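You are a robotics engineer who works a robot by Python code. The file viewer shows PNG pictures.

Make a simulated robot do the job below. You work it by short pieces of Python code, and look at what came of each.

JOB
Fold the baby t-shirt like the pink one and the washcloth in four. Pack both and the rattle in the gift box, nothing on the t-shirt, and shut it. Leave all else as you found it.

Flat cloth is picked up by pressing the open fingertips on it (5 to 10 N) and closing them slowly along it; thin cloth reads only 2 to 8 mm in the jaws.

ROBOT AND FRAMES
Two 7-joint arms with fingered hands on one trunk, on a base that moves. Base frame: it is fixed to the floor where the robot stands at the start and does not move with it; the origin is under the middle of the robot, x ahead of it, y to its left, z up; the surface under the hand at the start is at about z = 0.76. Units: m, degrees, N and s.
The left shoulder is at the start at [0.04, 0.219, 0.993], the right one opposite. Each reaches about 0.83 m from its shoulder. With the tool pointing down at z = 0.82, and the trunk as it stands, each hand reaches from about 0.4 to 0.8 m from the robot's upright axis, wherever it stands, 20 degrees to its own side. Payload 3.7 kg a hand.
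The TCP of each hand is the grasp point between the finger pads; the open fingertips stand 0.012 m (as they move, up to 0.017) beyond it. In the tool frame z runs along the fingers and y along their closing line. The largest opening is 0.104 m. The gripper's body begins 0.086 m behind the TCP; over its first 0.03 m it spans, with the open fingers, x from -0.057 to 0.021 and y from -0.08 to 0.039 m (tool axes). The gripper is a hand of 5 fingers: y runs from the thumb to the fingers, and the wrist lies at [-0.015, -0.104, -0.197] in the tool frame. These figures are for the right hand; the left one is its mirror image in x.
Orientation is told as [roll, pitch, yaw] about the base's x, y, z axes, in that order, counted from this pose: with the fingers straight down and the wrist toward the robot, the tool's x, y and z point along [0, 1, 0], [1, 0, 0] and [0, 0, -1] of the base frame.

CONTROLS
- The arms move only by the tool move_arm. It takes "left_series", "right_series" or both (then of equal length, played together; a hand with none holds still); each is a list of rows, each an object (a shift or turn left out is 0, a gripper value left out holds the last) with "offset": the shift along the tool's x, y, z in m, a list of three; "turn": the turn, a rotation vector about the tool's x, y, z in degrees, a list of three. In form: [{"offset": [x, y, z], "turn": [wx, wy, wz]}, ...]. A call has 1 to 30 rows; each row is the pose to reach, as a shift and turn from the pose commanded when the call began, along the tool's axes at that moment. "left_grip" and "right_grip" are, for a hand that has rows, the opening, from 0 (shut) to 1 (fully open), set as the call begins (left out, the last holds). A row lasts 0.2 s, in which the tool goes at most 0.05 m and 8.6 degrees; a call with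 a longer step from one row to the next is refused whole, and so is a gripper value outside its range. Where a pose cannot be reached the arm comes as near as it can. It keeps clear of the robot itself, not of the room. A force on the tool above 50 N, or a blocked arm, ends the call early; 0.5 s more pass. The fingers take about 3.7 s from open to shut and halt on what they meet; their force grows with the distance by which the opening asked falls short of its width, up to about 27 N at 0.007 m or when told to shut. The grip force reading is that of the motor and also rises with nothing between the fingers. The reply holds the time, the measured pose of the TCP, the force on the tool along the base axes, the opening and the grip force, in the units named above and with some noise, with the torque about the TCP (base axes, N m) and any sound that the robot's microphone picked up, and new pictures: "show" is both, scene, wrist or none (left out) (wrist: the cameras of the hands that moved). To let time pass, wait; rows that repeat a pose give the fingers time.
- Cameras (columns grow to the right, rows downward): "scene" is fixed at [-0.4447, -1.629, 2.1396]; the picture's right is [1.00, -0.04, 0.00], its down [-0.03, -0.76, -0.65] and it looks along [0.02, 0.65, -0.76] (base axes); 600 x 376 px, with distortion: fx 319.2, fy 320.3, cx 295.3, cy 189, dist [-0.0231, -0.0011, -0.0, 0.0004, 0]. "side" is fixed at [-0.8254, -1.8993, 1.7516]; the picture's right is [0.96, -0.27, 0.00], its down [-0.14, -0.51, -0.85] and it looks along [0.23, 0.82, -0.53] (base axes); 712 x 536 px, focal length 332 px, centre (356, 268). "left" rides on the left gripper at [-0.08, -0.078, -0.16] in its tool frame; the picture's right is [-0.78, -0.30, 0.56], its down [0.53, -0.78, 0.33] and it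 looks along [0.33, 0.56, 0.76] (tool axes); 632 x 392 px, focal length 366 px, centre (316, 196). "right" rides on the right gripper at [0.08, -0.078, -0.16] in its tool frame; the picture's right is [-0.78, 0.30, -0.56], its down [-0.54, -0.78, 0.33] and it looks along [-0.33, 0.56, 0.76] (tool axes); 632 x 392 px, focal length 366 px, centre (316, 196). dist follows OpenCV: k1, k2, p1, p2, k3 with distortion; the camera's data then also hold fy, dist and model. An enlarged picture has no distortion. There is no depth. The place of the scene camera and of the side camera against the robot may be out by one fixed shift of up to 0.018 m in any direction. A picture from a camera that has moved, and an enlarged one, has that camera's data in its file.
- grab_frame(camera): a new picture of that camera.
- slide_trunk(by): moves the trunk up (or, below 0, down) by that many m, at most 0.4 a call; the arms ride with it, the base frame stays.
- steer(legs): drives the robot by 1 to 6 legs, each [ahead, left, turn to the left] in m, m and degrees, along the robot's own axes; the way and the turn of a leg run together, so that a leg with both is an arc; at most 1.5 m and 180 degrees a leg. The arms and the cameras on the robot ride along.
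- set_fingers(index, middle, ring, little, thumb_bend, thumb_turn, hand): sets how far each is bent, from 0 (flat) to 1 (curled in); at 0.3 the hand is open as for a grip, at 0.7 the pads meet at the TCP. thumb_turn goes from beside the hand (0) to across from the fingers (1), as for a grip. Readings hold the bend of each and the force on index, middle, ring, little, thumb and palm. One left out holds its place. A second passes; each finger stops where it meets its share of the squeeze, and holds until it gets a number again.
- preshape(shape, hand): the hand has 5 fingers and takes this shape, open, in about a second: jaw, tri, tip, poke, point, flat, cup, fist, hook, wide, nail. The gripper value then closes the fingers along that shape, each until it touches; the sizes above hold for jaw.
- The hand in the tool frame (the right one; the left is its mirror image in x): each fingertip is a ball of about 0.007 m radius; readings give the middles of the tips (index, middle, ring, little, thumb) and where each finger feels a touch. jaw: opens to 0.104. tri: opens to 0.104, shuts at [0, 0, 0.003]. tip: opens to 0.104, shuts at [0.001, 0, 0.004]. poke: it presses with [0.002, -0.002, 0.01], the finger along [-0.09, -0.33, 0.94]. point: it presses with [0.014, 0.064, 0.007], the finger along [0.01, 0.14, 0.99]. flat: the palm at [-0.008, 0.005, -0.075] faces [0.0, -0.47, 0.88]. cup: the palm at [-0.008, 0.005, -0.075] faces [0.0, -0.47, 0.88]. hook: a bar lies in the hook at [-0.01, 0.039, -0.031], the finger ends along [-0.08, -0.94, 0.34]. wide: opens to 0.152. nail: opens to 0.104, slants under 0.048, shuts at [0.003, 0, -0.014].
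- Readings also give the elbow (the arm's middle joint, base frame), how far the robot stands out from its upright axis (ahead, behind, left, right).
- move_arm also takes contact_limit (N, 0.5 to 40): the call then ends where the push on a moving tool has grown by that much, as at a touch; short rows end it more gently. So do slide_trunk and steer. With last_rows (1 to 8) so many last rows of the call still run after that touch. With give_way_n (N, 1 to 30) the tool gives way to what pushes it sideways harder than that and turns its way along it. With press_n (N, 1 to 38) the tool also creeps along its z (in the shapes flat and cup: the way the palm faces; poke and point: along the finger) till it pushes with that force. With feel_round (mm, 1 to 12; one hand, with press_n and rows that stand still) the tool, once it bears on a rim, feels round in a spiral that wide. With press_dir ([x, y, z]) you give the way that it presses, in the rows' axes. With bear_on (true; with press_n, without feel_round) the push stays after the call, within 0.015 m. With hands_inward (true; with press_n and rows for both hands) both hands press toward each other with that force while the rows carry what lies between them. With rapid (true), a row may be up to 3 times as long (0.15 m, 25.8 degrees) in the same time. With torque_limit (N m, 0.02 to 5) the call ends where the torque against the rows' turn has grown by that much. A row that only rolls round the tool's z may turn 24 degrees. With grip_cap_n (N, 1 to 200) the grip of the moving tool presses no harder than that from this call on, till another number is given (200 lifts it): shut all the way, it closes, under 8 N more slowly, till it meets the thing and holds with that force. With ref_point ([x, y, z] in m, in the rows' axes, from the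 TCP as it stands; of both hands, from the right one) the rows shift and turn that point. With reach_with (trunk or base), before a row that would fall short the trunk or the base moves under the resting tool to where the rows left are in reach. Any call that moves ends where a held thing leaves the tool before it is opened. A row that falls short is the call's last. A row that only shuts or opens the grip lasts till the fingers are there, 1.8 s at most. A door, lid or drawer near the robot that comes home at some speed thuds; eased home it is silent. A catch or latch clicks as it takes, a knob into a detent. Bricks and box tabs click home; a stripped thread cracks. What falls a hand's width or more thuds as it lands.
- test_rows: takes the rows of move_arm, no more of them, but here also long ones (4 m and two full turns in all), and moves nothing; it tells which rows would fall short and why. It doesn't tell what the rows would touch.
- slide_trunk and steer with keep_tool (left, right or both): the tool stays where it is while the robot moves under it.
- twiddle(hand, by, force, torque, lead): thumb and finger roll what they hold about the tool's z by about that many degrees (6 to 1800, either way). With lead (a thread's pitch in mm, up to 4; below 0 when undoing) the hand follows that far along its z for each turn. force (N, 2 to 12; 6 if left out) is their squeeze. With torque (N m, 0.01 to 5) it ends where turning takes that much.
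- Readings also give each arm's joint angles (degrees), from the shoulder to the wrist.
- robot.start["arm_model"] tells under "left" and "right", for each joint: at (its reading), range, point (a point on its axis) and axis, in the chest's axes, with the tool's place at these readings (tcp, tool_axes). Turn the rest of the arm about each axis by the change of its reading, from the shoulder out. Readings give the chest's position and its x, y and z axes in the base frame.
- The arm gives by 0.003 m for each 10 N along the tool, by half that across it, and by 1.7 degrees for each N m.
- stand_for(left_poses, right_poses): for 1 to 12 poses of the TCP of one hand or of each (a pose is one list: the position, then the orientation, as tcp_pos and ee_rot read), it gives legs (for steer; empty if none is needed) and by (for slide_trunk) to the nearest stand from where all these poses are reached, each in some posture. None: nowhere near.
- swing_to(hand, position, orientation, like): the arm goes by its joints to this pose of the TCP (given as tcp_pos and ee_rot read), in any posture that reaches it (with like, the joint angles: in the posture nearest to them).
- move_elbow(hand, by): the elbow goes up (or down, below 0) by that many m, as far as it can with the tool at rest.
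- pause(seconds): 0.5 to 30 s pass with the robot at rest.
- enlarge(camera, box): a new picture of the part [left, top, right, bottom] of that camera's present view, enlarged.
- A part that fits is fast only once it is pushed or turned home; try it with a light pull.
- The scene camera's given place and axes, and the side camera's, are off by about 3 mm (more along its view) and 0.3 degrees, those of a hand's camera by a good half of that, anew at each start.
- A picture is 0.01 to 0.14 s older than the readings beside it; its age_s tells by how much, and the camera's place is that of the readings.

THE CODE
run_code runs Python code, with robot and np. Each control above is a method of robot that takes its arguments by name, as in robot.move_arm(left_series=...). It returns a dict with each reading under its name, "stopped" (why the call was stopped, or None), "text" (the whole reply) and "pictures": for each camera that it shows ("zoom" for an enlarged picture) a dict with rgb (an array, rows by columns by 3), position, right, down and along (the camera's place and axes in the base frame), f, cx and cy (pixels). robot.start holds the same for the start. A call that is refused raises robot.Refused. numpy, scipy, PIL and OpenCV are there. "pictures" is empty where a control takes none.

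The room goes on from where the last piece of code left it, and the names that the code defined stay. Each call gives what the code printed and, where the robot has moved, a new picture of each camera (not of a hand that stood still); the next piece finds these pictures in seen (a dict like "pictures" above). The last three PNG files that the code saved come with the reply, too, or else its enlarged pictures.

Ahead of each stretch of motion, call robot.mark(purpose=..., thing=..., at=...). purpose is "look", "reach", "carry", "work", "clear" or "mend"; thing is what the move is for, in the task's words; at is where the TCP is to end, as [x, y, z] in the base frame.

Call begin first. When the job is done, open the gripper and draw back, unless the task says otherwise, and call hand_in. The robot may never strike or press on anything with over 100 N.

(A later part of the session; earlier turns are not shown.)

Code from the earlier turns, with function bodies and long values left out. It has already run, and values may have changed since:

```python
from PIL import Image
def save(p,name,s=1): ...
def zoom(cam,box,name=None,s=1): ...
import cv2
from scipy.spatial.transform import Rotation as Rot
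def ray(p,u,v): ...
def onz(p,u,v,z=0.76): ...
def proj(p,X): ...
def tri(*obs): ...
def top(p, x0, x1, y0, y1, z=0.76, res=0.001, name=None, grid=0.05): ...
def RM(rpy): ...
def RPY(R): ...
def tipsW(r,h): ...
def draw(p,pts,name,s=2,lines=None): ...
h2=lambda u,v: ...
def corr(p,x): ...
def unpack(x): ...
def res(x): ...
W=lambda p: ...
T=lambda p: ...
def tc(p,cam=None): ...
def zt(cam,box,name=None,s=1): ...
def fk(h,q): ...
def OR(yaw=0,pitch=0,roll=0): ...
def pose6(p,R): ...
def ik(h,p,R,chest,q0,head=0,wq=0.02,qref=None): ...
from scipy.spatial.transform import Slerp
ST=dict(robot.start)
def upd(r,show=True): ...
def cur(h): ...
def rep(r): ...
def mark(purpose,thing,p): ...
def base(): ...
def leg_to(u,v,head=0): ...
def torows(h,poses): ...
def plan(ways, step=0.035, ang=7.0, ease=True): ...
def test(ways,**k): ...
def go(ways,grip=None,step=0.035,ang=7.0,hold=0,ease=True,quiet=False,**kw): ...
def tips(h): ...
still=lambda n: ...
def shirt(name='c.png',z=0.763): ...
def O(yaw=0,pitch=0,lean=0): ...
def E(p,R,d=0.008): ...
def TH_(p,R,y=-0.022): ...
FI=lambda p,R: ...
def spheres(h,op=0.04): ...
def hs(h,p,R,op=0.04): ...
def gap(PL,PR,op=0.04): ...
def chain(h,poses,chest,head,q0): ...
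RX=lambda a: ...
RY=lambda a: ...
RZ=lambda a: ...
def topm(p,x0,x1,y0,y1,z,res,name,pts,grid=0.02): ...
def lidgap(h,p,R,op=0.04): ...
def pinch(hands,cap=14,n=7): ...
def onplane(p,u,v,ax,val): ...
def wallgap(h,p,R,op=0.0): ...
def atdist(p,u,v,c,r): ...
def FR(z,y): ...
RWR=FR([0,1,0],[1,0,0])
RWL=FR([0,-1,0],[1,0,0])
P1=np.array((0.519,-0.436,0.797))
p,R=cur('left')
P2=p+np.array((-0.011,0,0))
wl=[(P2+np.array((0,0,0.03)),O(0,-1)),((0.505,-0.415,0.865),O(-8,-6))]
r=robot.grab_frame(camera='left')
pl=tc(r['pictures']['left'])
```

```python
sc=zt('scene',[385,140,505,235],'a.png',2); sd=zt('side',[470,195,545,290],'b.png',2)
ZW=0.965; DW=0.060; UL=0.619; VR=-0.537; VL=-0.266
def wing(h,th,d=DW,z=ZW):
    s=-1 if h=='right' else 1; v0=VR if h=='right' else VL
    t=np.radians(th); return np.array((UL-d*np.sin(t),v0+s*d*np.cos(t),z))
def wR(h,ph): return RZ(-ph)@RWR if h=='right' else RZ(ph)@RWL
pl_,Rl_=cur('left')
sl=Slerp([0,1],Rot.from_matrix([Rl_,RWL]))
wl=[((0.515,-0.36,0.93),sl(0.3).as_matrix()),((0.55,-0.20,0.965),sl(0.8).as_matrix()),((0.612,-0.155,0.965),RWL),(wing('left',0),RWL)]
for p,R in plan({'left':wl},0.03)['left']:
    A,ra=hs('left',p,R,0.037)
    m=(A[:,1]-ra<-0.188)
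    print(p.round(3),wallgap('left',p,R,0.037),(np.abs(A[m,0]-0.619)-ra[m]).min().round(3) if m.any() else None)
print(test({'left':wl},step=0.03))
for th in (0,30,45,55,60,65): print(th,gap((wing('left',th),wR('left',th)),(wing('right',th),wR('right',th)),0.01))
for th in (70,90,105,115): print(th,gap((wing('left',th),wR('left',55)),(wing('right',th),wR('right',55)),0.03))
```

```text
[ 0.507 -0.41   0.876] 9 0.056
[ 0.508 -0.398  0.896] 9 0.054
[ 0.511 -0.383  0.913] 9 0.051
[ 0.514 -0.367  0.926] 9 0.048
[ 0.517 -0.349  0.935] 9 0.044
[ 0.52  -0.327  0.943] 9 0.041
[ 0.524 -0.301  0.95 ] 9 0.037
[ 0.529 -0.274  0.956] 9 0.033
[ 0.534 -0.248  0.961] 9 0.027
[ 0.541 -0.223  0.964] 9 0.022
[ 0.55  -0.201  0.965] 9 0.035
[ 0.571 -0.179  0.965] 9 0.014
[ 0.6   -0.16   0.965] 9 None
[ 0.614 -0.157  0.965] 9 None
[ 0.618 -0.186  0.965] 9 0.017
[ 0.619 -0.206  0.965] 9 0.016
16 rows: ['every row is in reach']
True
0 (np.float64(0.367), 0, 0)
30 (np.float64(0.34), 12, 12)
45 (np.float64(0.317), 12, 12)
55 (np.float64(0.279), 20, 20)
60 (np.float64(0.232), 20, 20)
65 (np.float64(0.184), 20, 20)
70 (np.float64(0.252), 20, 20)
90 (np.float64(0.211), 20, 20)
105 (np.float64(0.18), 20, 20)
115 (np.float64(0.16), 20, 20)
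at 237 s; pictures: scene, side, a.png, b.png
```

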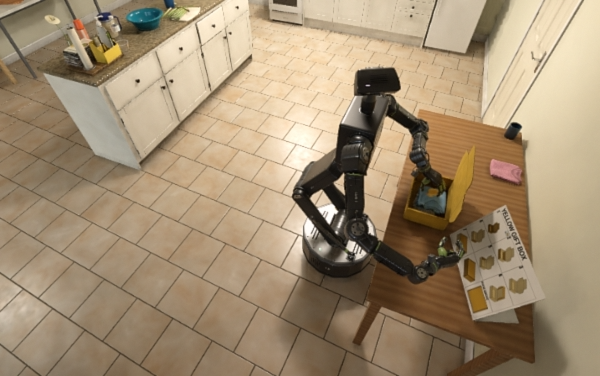

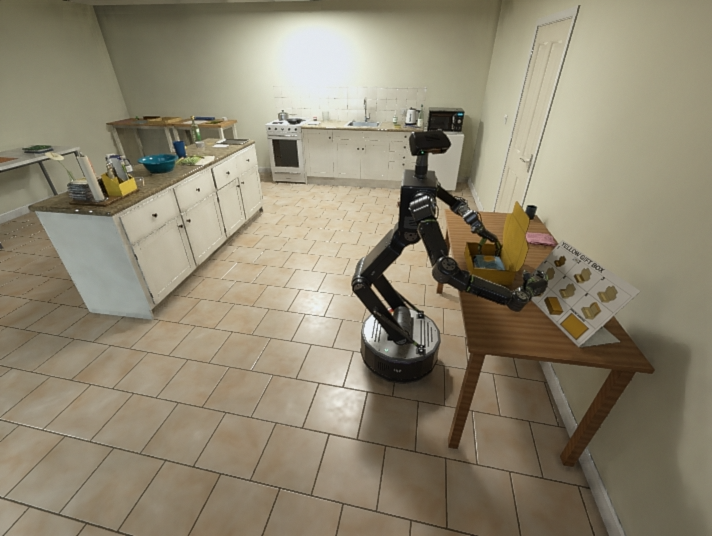

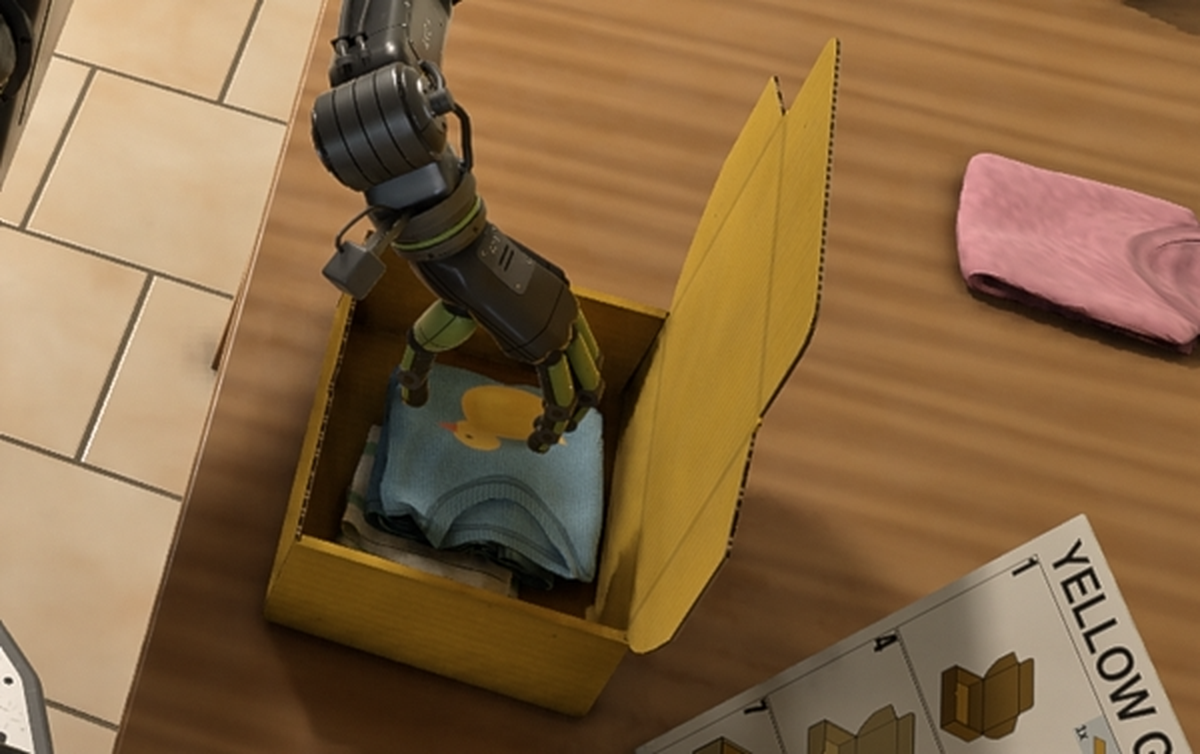

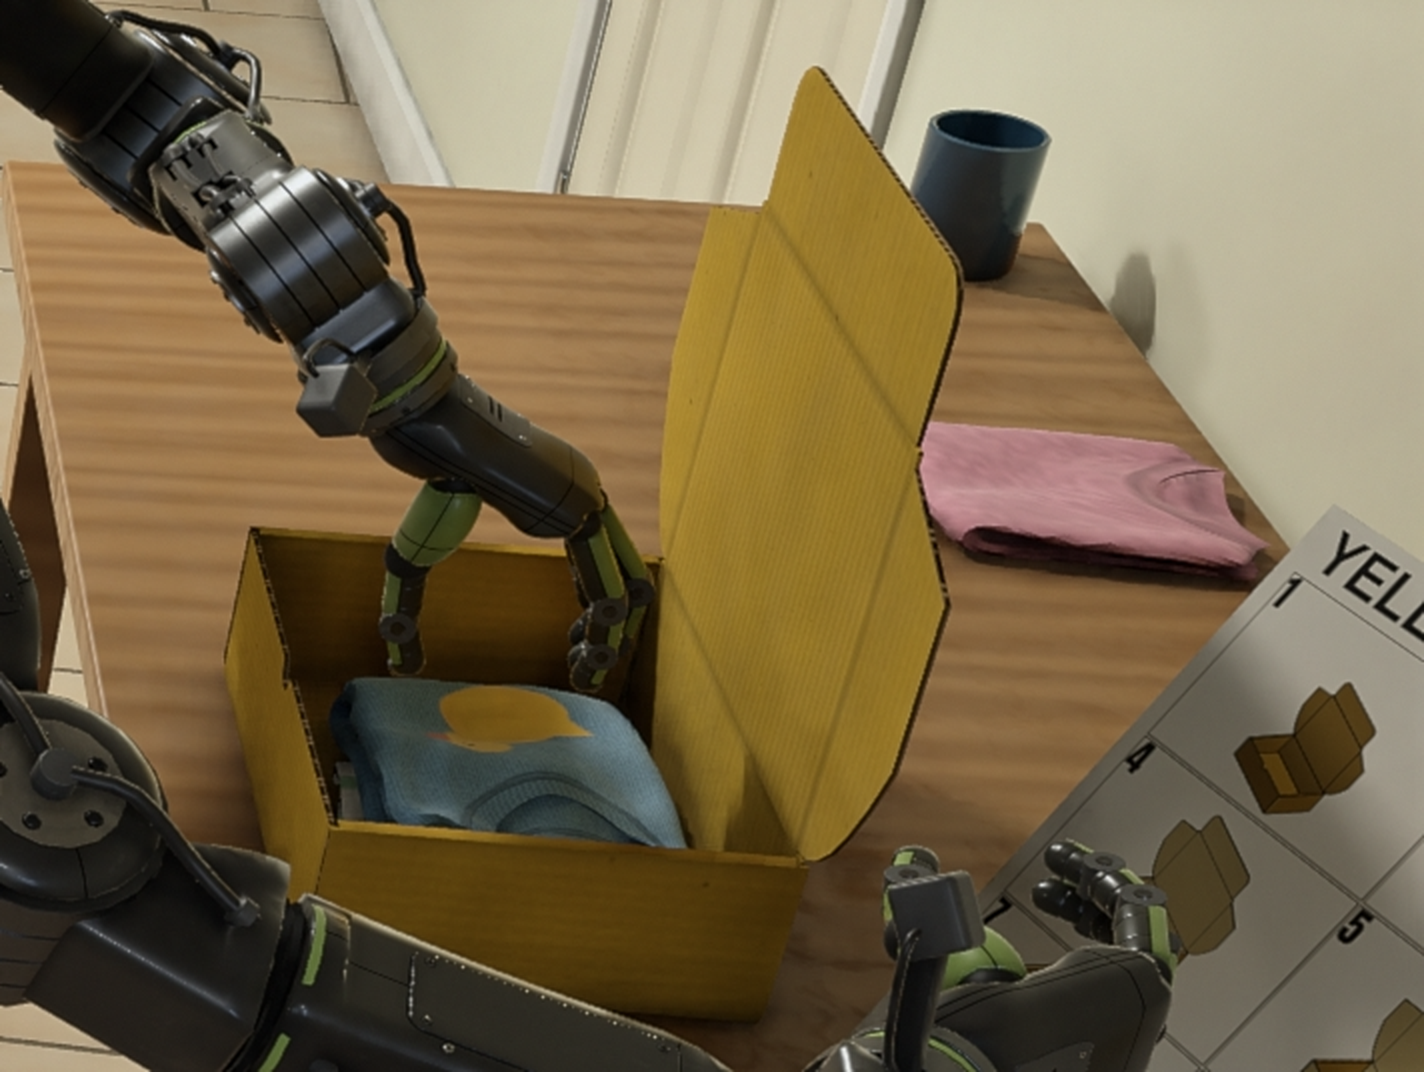

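```python
mark('reach','gift box lid wings',wing('left',0))
upd(robot.preshape(shape='tri',hand='left'),False)
pr,Rr=cur('right')
wl=[((0.510,-0.36,0.93),sl(0.3).as_matrix()),((0.54,-0.195,0.965),sl(0.8).as_matrix()),((0.612,-0.152,0.965),RWL),(wing('left',0),RWL)]
wr=[((0.609,-0.74,0.971),RWR),((0.615,-0.69,0.967),RWR),((0.619,-0.65,0.965),RWR),(wing('right',0),RWR)]
ways={'left':wl,'right':wr}
if test(ways,step=[0.03,0.03,0.025,0.015]):
    r=go(ways,grip=0.33,step=[0.03,0.03,0.025,0.015])
sc=zt('scene',[385,140,505,235],'a.png',2)
```

```text
19 rows: ['every row is in reach']
t 242.9 stopped: None
  left [ 0.6184 -0.2052  0.9662] rpy [-90.1  -0.1   0.1] F [ 0.2 -0.7 -0.2] open 0.0319 gf 0.1 ff [0.1, 0.0, 0.0, 0.1, 0.0, 0.1] 
     q [ 20.  43. -19.  79. 137. -47.  -1.] elb [0.222 0.009 0.969]
  right [ 0.6188 -0.5934  0.9658] rpy [89.9  0.   0.1] F [0.  0.4 0. ] open 0.0356 gf 0.0 ff [0.0, 0.0, 0.0, 0.1, 0.0, 0.0] 
     q [ 21.  41. -23.  84. 134. -40.   1.] elb [ 0.222 -0.844  0.963]
  > left joints allow a turn about the tool's z of: [70.0, -130.0]
  > right joints allow a turn about the tool's z of: [140.0, -80.0]
at 243 s; pictures: scene, right, left, side, a.png
```

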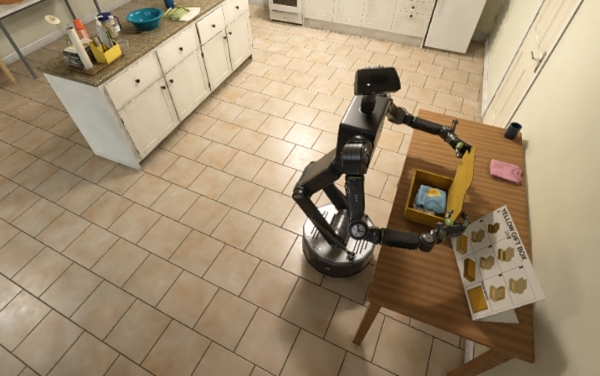

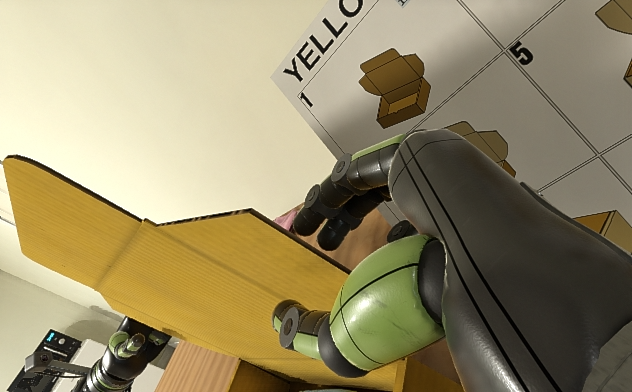

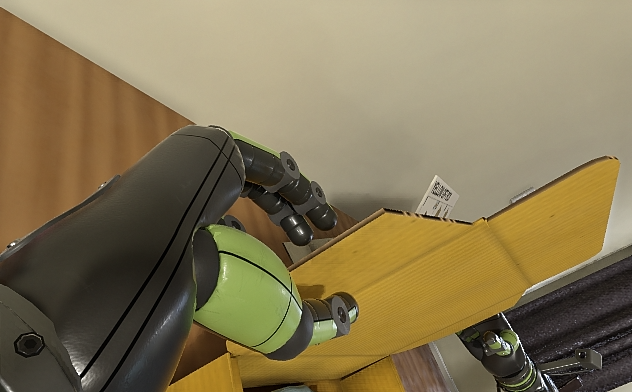

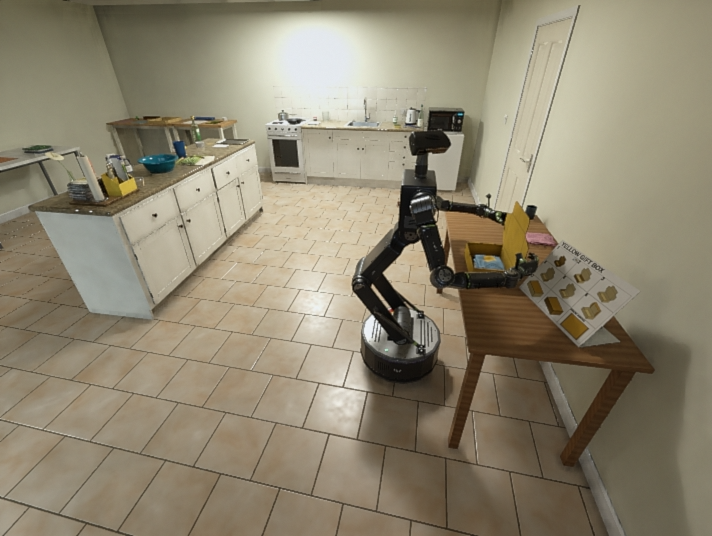

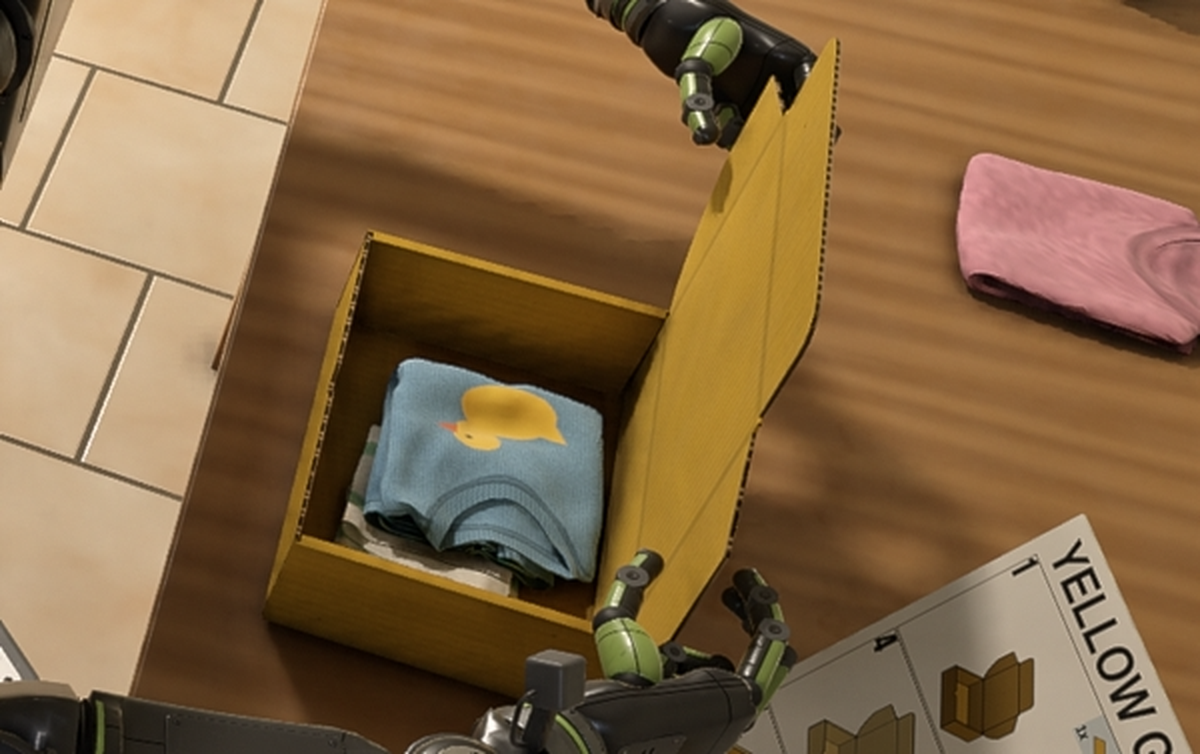

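```python
pl=tc(seen['left']); pr=tc(seen['right'])
Image.fromarray(np.vstack([np.array(Image.fromarray(pr['rgb']).resize((1264,784),Image.BICUBIC))[280:],np.array(Image.fromarray(pl['rgb']).resize((1264,784),Image.BICUBIC))[280:]])).save('b.png')
def front(p,v0,v1,z0,z1,u=0.6175,res=0.0005,grid=0.02):
    vs=np.arange(v1,v0,-res);zs=np.arange(z1,z0,-res);Z,V=np.meshgrid(zs,vs,indexing='ij')
    P=np.stack([np.full_like(V,u),V,Z],-1);uv=proj(p,P).astype(np.float32)
    uv[((P-np.array(p['position']))@np.array(p['along']))<0.01]=-10
    im=cv2.remap(np.ascontiguousarray(p['rgb']),uv[...,0],uv[...,1],cv2.INTER_CUBIC);ov=im.copy()
    for g in np.arange(np.ceil(z0/grid)*grid,z1,grid): r=int(round((z1-g)/res));cv2.line(ov,(0,r),(im.shape[1],r),(255,255,255),1)
    for g in np.arange(np.ceil(v0/grid)*grid,v1,grid): c=int(round((v1-g)/res));cv2.line(ov,(c,0),(c,im.shape[0]),(255,255,255),1)
    im=cv2.addWeighted(im,0.75,ov,0.25,0)
    for g in np.arange(np.ceil(z0/grid)*grid,z1,grid): r=int(round((z1-g)/res));cv2.putText(im,'%.2f'%g,(2,r-2),0,0.35,(0,0,255),1)
    for g in np.arange(np.ceil(v0/grid)*grid,v1,grid): c=int(round((v1-g)/res));cv2.putText(im,'%.2f'%-g,(c+2,12),0,0.35,(0,0,255),1)
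    return im
Image.fromarray(np.hstack([front(pl,-0.40,-0.16,0.82,1.14),front(pr,-0.64,-0.40,0.82,1.14)])).save('a.png')
top(sc,0.40,0.64,-0.57,-0.24,z=0.783,res=0.0004,name='c.png',grid=0.02)
for pm in (55,65,75):
    ths=np.arange(10,101,10)
    ways={h:[(wing(h,t),wR(h,min(t,pm))) for t in ths] for h in('left','right')}
    print(pm,gap(ways['left'][-1],ways['right'][-1],0.02),test(ways,step=0.01))
```

```text
14 rows: ['every row is in reach']
55 (np.float64(0.19), 20, 20) True
14 rows: ['every row is in reach']
65 (np.float64(0.112), 20, 20) True
15 rows: ['every row is in reach']
75 (np.float64(0.035), 20, 20) True
at 243 s; pictures: scene, side, b.png, a.png, c.png
```

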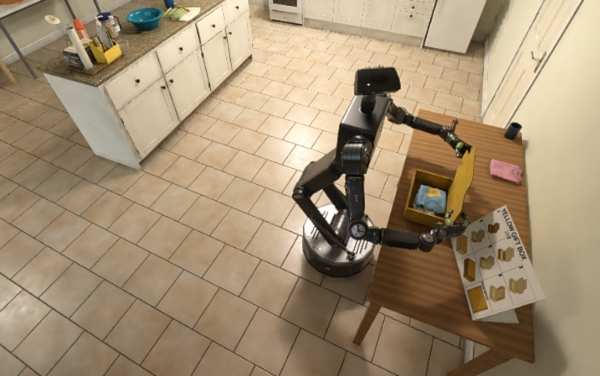

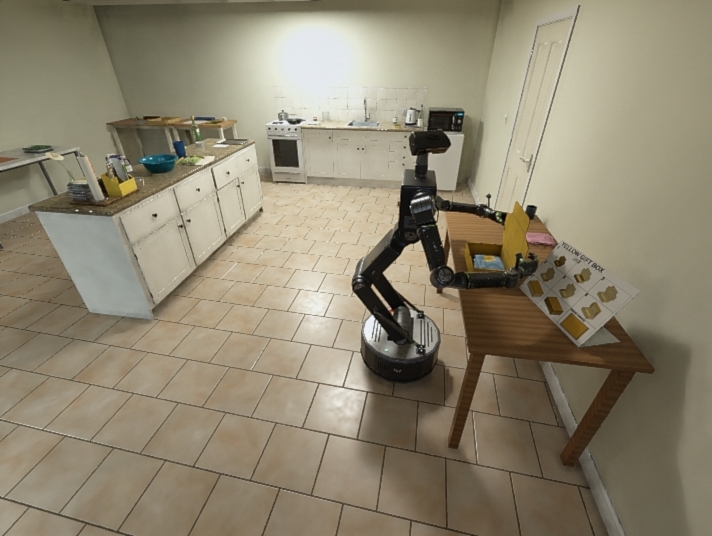

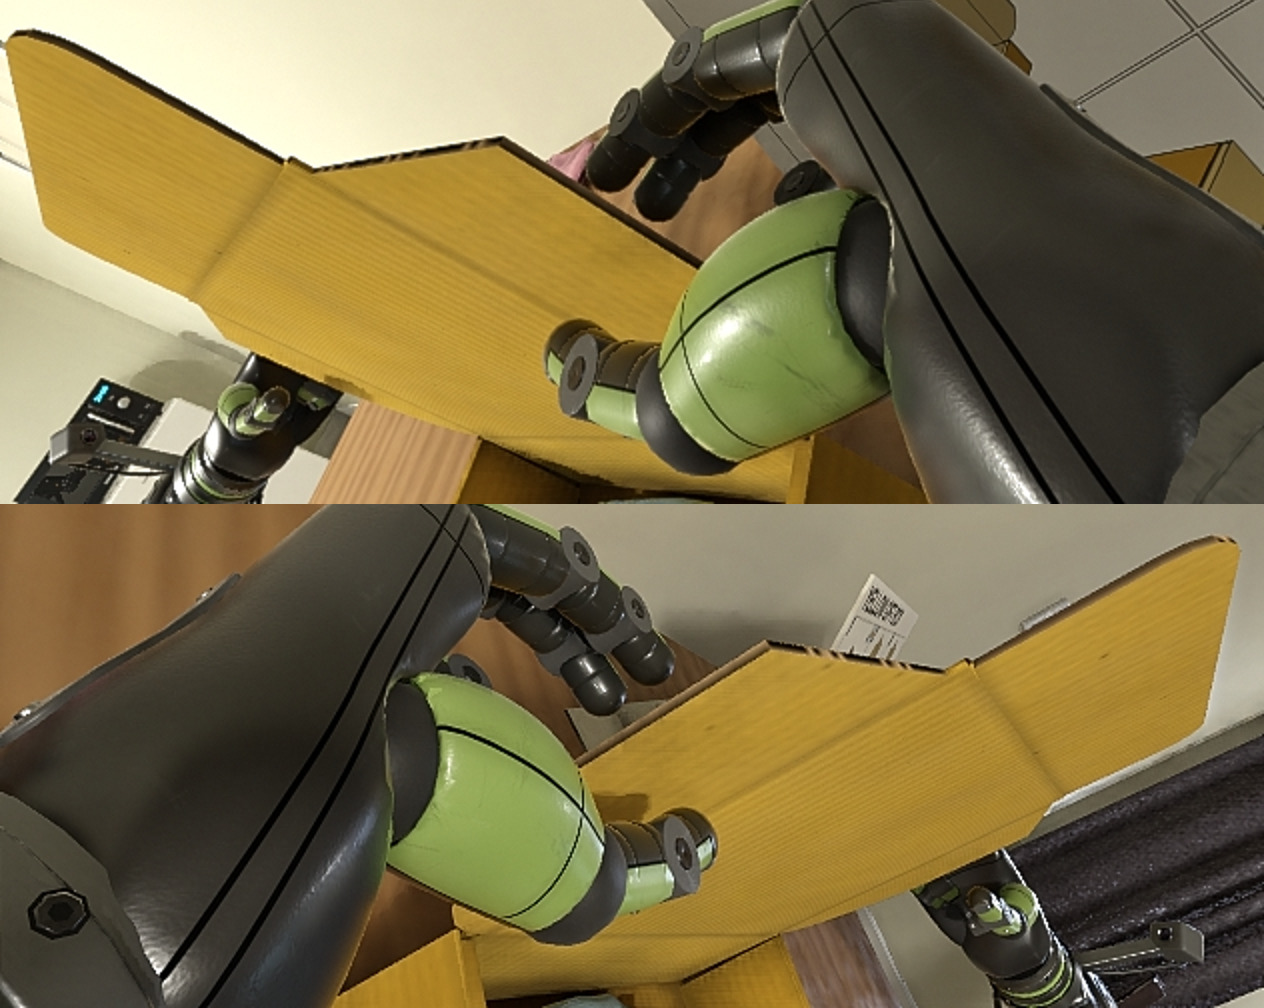

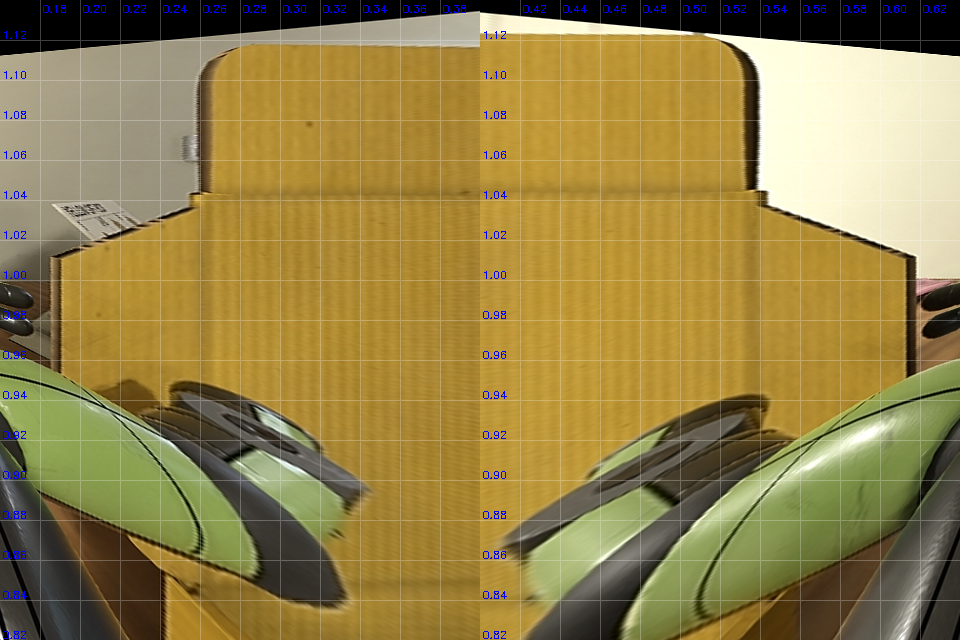

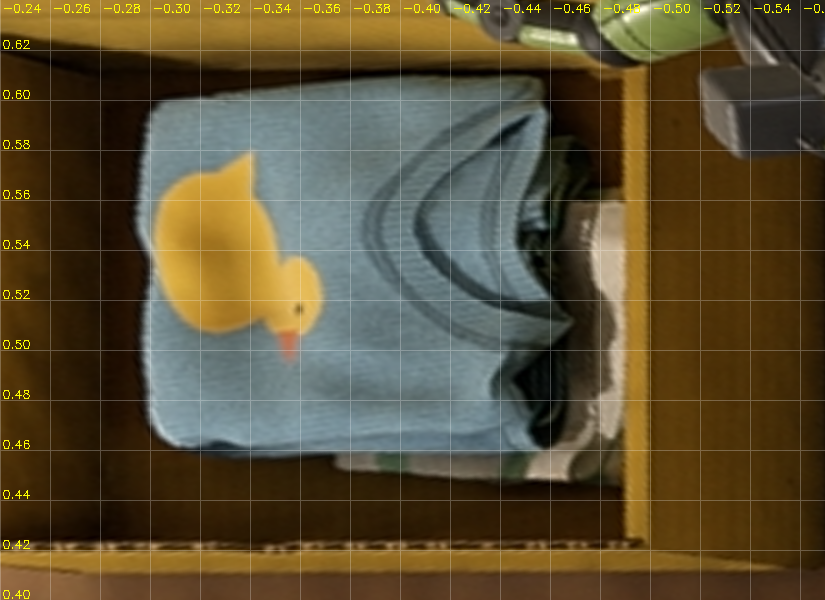

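```python
VL=-0.264; VR=-0.537; UL=0.6195
HH=('left','right')
mark('work','gift box lid wings',wing('left',68))
upd(robot.move_arm(left_series=still(1),right_series=still(1),left_grip=0,right_grip=0,grip_cap_n=8))
mid={h:cur(h)[0]+cur(h)[1]@np.array((0,0,0.0035)) for h in HH}
DD={'left':mid['left'][1]-VL,'right':VR-mid['right'][1]}
print(DD,tips('left'),tips('right'))
def wpose(h,th,ph):
    R=wR(h,ph); return wing(h,th,DD[h],0.966)-R@np.array((0,0,0.0035)),R
if min(ST['left_finger_force'],ST['right_finger_force'])>4:
    ways={h:[wpose(h,t,t) for t in np.linspace(0,66,12)[1:]] for h in HH}
    r=go(ways,step=0.01,ang=6)
sc=zt('scene',[385,140,505,235],'a.png',2); sd=zt('side',[470,195,545,290],'b.png')
```

```text
t 245.8 stopped: None
  left [ 0.6185 -0.2047  0.9663] rpy [-90.1  -0.1   0.1] F [ 0.3 -0.7  0.2] open 0.0 gf 8.3 ff [5.7, 2.4, 0.1, 0.0, 8.0, 0.0] 
     q [ 20.  43. -19.  79. 137. -47.  -1.] elb [0.222 0.009 0.969]
  right [ 0.6194 -0.5954  0.9674] rpy [89.9 -0.1  0.1] F [-0.5  2.4  0.8] open 0.0019 gf 8.3 ff [2.4, 3.1, 0.0, 0.1, 5.7, 0.1] 
     q [ 21.  41. -22.  84. 134. -40.   1.] elb [ 0.225 -0.846  0.963]
  > left_mean force: [-0.2, -0.03, 0.0]
  > left_touch: [[-0.009, 0.0021, 0.0043], [0.0086, 0.001, 0.0032], -, -, [-0.0002, -0.0015, 0.0029]]
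  > right_mean force: [0.25, 0.17, 0.16]
  > right_touch: [[0.0081, -0.0005, 0.0043], [-0.0081, 0.0003, 0.0045], -, -, [0.0002, -0.0036, 0.0021]]
  > left joints allow a turn about the tool's z of: [70.0, -130.0]
  > right joints allow a turn about the tool's z of: [140.0, -80.0]
{'left': np.float64(0.055792116681403464), 'right': np.float64(0.05493019551306755)} [[ 0.6236 -0.209   0.975 ]
 [ 0.6241 -0.2076  0.9575]
 [ 0.6122 -0.1403  0.9414]
 [ 0.6129 -0.1342  0.9284]
 [ 0.6107 -0.2073  0.9665]] [[ 0.6237 -0.5923  0.9757]
 [ 0.6245 -0.5917  0.9586]
 [ 0.6137 -0.6603  0.9436]
 [ 0.6128 -0.6647  0.9312]
 [ 0.6105 -0.5936  0.9676]]
t 248.7 stopped: None
  left [ 0.5642 -0.2365  0.966 ] rpy [-89.8  -0.1  66. ] F [ 0.3  3.  -0.4] open 0.0 gf 8.3 ff [7.3, 3.6, 0.0, 0.0, 7.9, 0.0] 
     q [ -4.  27. -32. 124. 122.  56. -18.] elb [ 0.118 -0.066  0.897]
  right [ 0.5649 -0.5649  0.9666] rpy [ 90.1   0.2 -66.3] F [-0.2 -3.3  0.7] open 0.001 gf 8.2 ff [3.0, 6.0, 0.0, 0.1, 5.6, 0.1] 
     q [  2.  24. -41. 122. 119.  63. -18.] elb [ 0.146 -0.76   0.892]
  > left_touch: [[-0.0092, 0.0, 0.0038], [0.009, 0.0008, 0.0032], -, -, [0.0003, -0.0024, 0.0026]]
  > right_touch: [[0.0076, 0.0009, 0.0037], [-0.0083, 0.0011, 0.0043], -, -, [0.0, -0.0024, 0.0022]]
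  > left joints allow a turn about the tool's z of: [210.0, -40.0]
  > right joints allow a turn about the tool's z of: [50.0, -350.0]
at 249 s; pictures: scene, right, left, side, a.png, b.png
```

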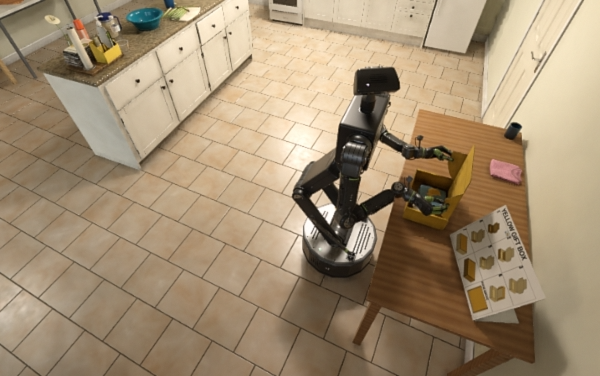

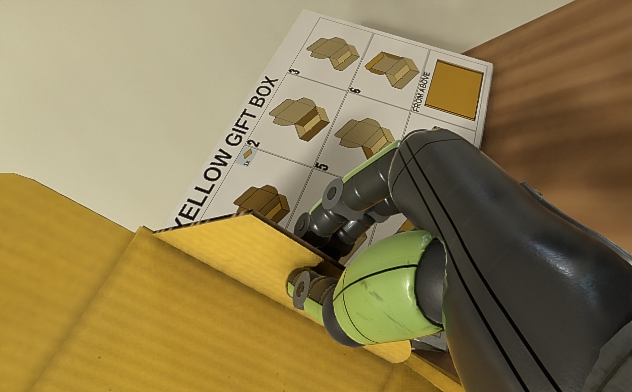

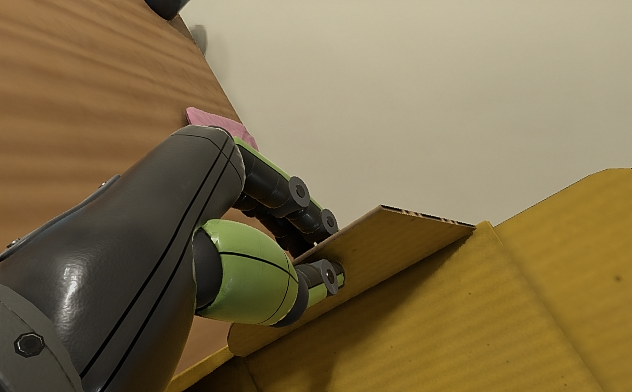

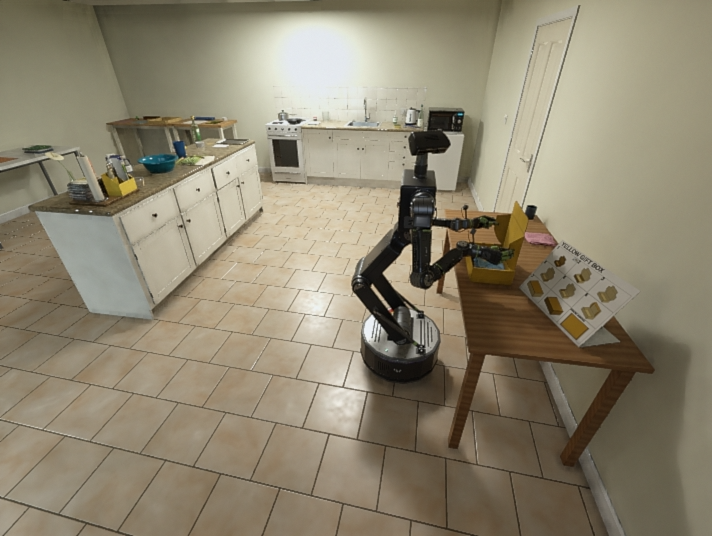

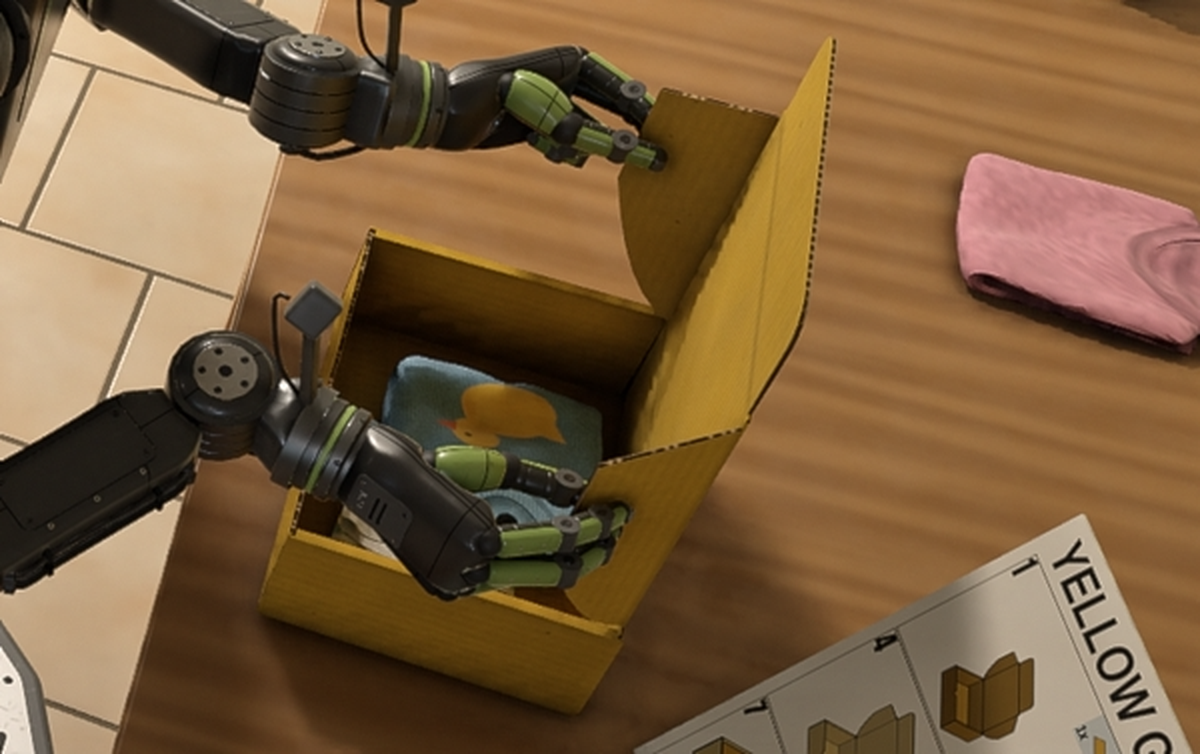

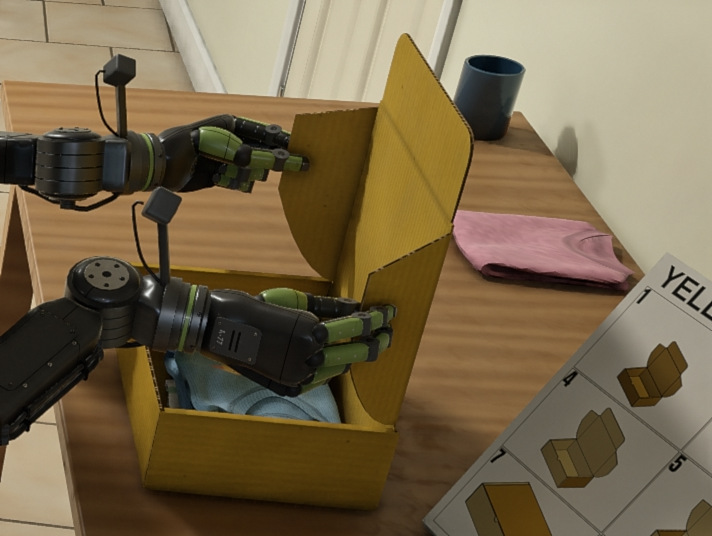

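```python
def fpose(h,th,ph,op,d=0.054,z=0.966,ul=0.618):
    s=-1 if h=='right' else 1; v0=VR if h=='right' else VL; t=np.radians(th)
    e=np.array((-np.sin(t),s*np.cos(t),0)); n=np.array((np.cos(t),s*np.sin(t),0))
    c=np.array((ul,v0,z))+d*e+0.0075*n; R=wR(h,ph)
    return c-R@np.array((0,op/2+0.0065,0.0035)),R
print([ (fpose(h,66,66,0)[0]-cur(h)[0]).round(4) for h in HH])
seq=[(72,67,0.008),(80,68,0.017),(90,68,0.026),(100,68,0.026),(110,68,0.026)]
ways={h:[fpose(h,t,p,o,d=0.055+0.007*np.radians(t-p)*0) for t,p,o in seq] for h in HH}
print(gap(ways['left'][-1],ways['right'][-1],0.026))
mark('work','gift box lid wings',ways['left'][-1][0])
if test(ways,step=0.006):
    r=go(ways,grip=0.25,step=0.006,hold=2)
sc=zt('scene',[385,140,505,235],'a.png',2); sd=zt('side',[470,195,545,290],'b.png')
```

```text
[array([ 0.0017, -0.0032,  0.    ]), array([ 0.001 ,  0.0036, -0.0006])]
(np.float64(0.055), 20, 20)
11 rows: ['every row is in reach']
t 251.8 stopped: None
  left [ 0.554  -0.2944  0.9665] rpy [-90.2   0.2  67.7] F [0.4 2.9 0.4] open 0.0268 gf 0.0 ff [1.3, 0.6, 0.1, 0.1, 0.0, 0.0] 
     q [ -2.  17. -38. 121. 113.  60. -21.] elb [ 0.123 -0.123  0.878]
  right [ 0.5518 -0.5064  0.9644] rpy [ 89.7   0.  -68.1] F [ 0.7 -2.1 -0.6] open 0.024 gf 0.0 ff [0.1, 2.1, 0.0, 0.1, 0.0, 0.0] 
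     q [  3.  14. -47. 118. 111.  68. -21.] elb [ 0.152 -0.701  0.874]
  > left_mean force: [1.02, 2.46, 0.5]
  > left_touch: [[-0.0095, 0.0161, 0.0082], [0.0054, 0.0179, 0.0109], -, -, -]
  > right_mean force: [-0.91, -2.48, -0.01]
  > right_touch: [-, [-0.0032, 0.0169, 0.0118], -, -, -]
  > left joints allow a turn about the tool's z of: [340.0, -60.0]
  > right joints allow a turn about the tool's z of: [60.0, -360.0]
at 252 s; pictures: scene, right, left, side, a.png, b.png
```

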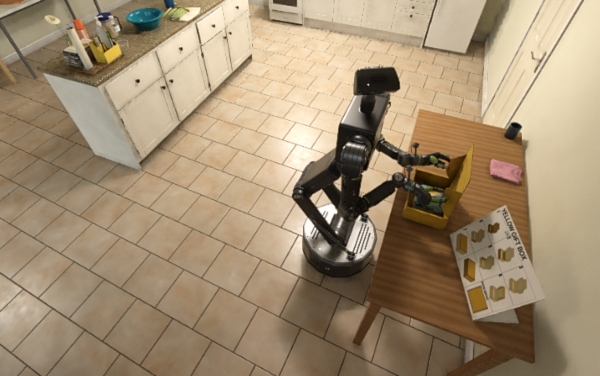

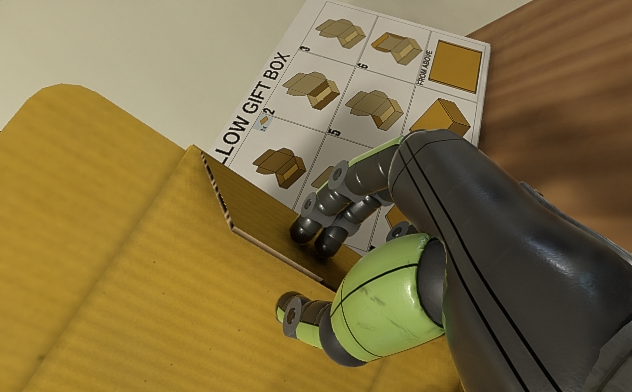

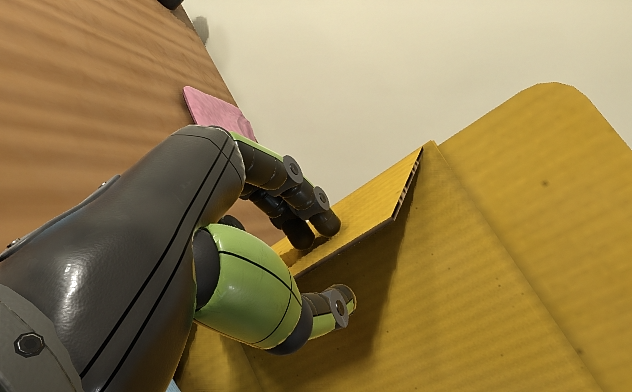

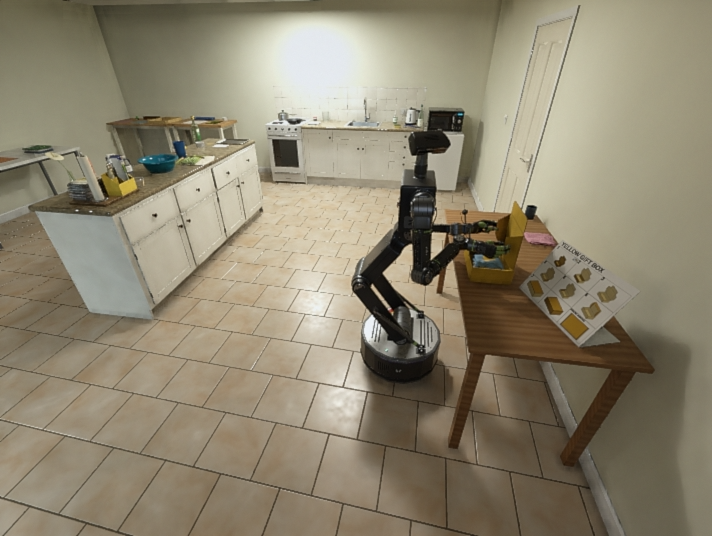

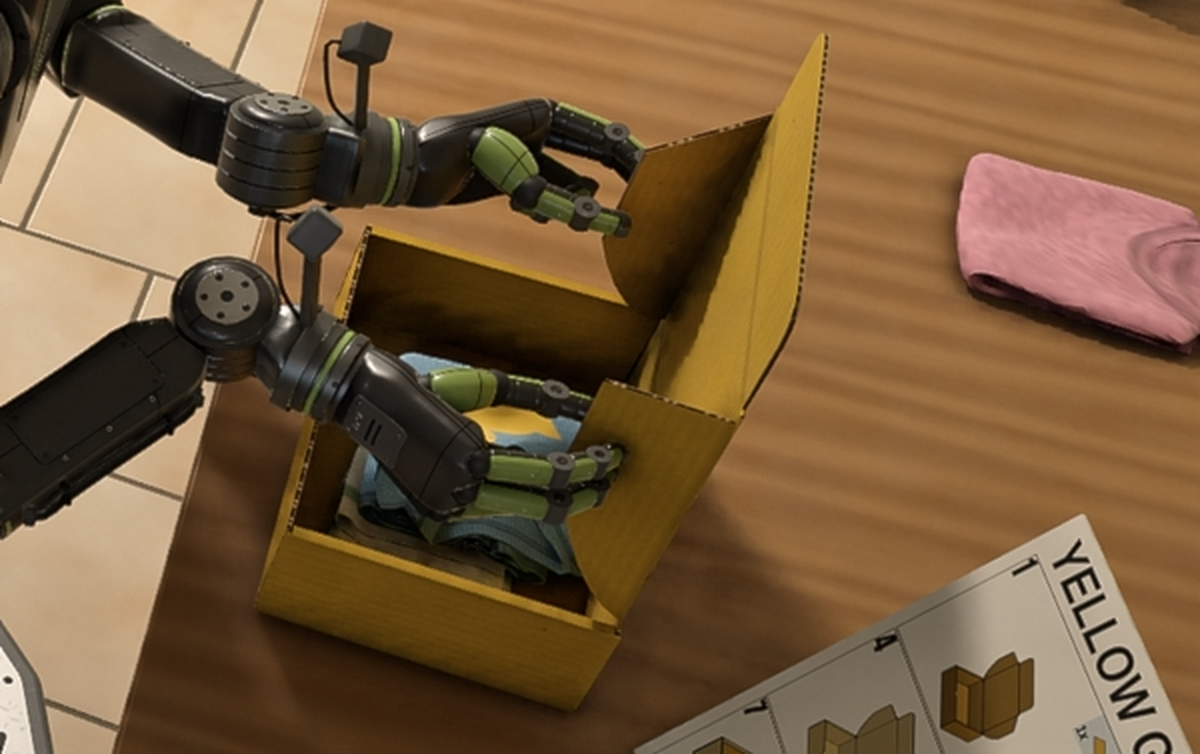

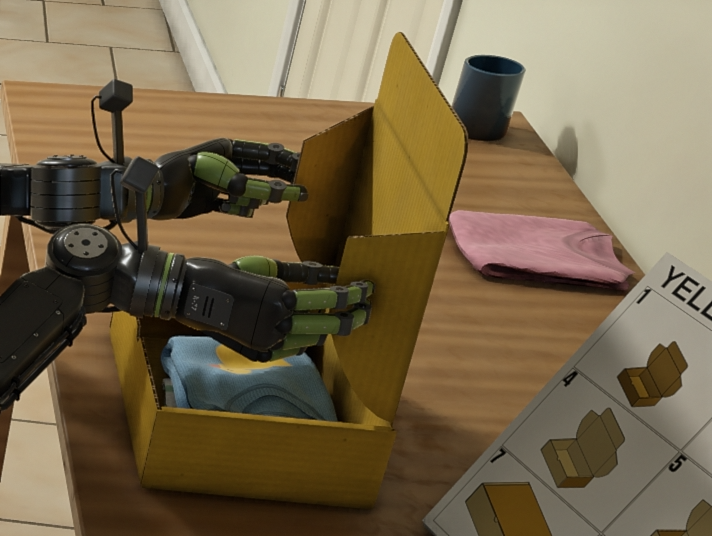

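```python
def wingang(sc,tipL,rootL,tipR,rootR,s=2):
    out=[]
    for tip,root,sg in((tipL,rootL,1),(tipR,rootR,-1)):
        A=onz(sc,*h2(*tip),1.011);B=onz(sc,*h2(*root),1.038);d=A-B
        out.append((A.round(3),B.round(3),round(np.degrees(np.arctan2(-d[0],sg*d[1])),1)))
    return out
print(wingang(sc,(645,151),(769,116),(606,380),(738,421)))
ways={h:[fpose(h,t,68,0.026,d=0.057) for t in (98,86)] for h in HH}
mark('clear','gift box lid wings',ways['left'][-1][0])
r=go(ways,step=0.007,hold=2)
sc=zt('scene',[385,140,505,235],'a.png',2)
```

```text
[(array([ 0.547, -0.293,  1.011]), array([ 0.61 , -0.263,  1.038]), np.float64(115.9)), (array([ 0.545, -0.503,  1.011]), array([ 0.611, -0.534,  1.038]), np.float64(114.9))]
t 254.0 stopped: None
  left [ 0.5509 -0.2711  0.9639] rpy [-89.9  -0.3  68.3] F [0.  1.8 0.1] open 0.0266 gf 0.1 ff [1.0, 0.3, 0.0, 0.1, 0.0, 0.0] 
     q [ -4.  20. -36. 123. 114.  60. -20.] elb [ 0.114 -0.105  0.88 ]
  right [ 0.5538 -0.5299  0.966 ] rpy [ 90.3  -0.  -67.9] F [ 0.2 -0.7  0.6] open 0.0252 gf 0.1 ff [0.3, 0.6, 0.1, 0.0, 0.0, 0.0] 
     q [  3.  18. -45. 120. 113.  67. -19.] elb [ 0.15  -0.726  0.879]
  > left_mean force: [0.57, 0.93, 0.48]
  > left_touch: [[-0.0086, 0.0133, 0.0066], -, -, -, -]
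  > right_mean force: [-0.54, -0.65, 0.01]
  > right_touch: [-, [-0.0089, 0.014, 0.0052], -, -, -]
  > left joints allow a turn about the tool's z of: [340.0, -50.0]
  > right joints allow a turn about the tool's z of: [60.0, -340.0]
at 254 s; pictures: scene, right, left, side, a.png
```

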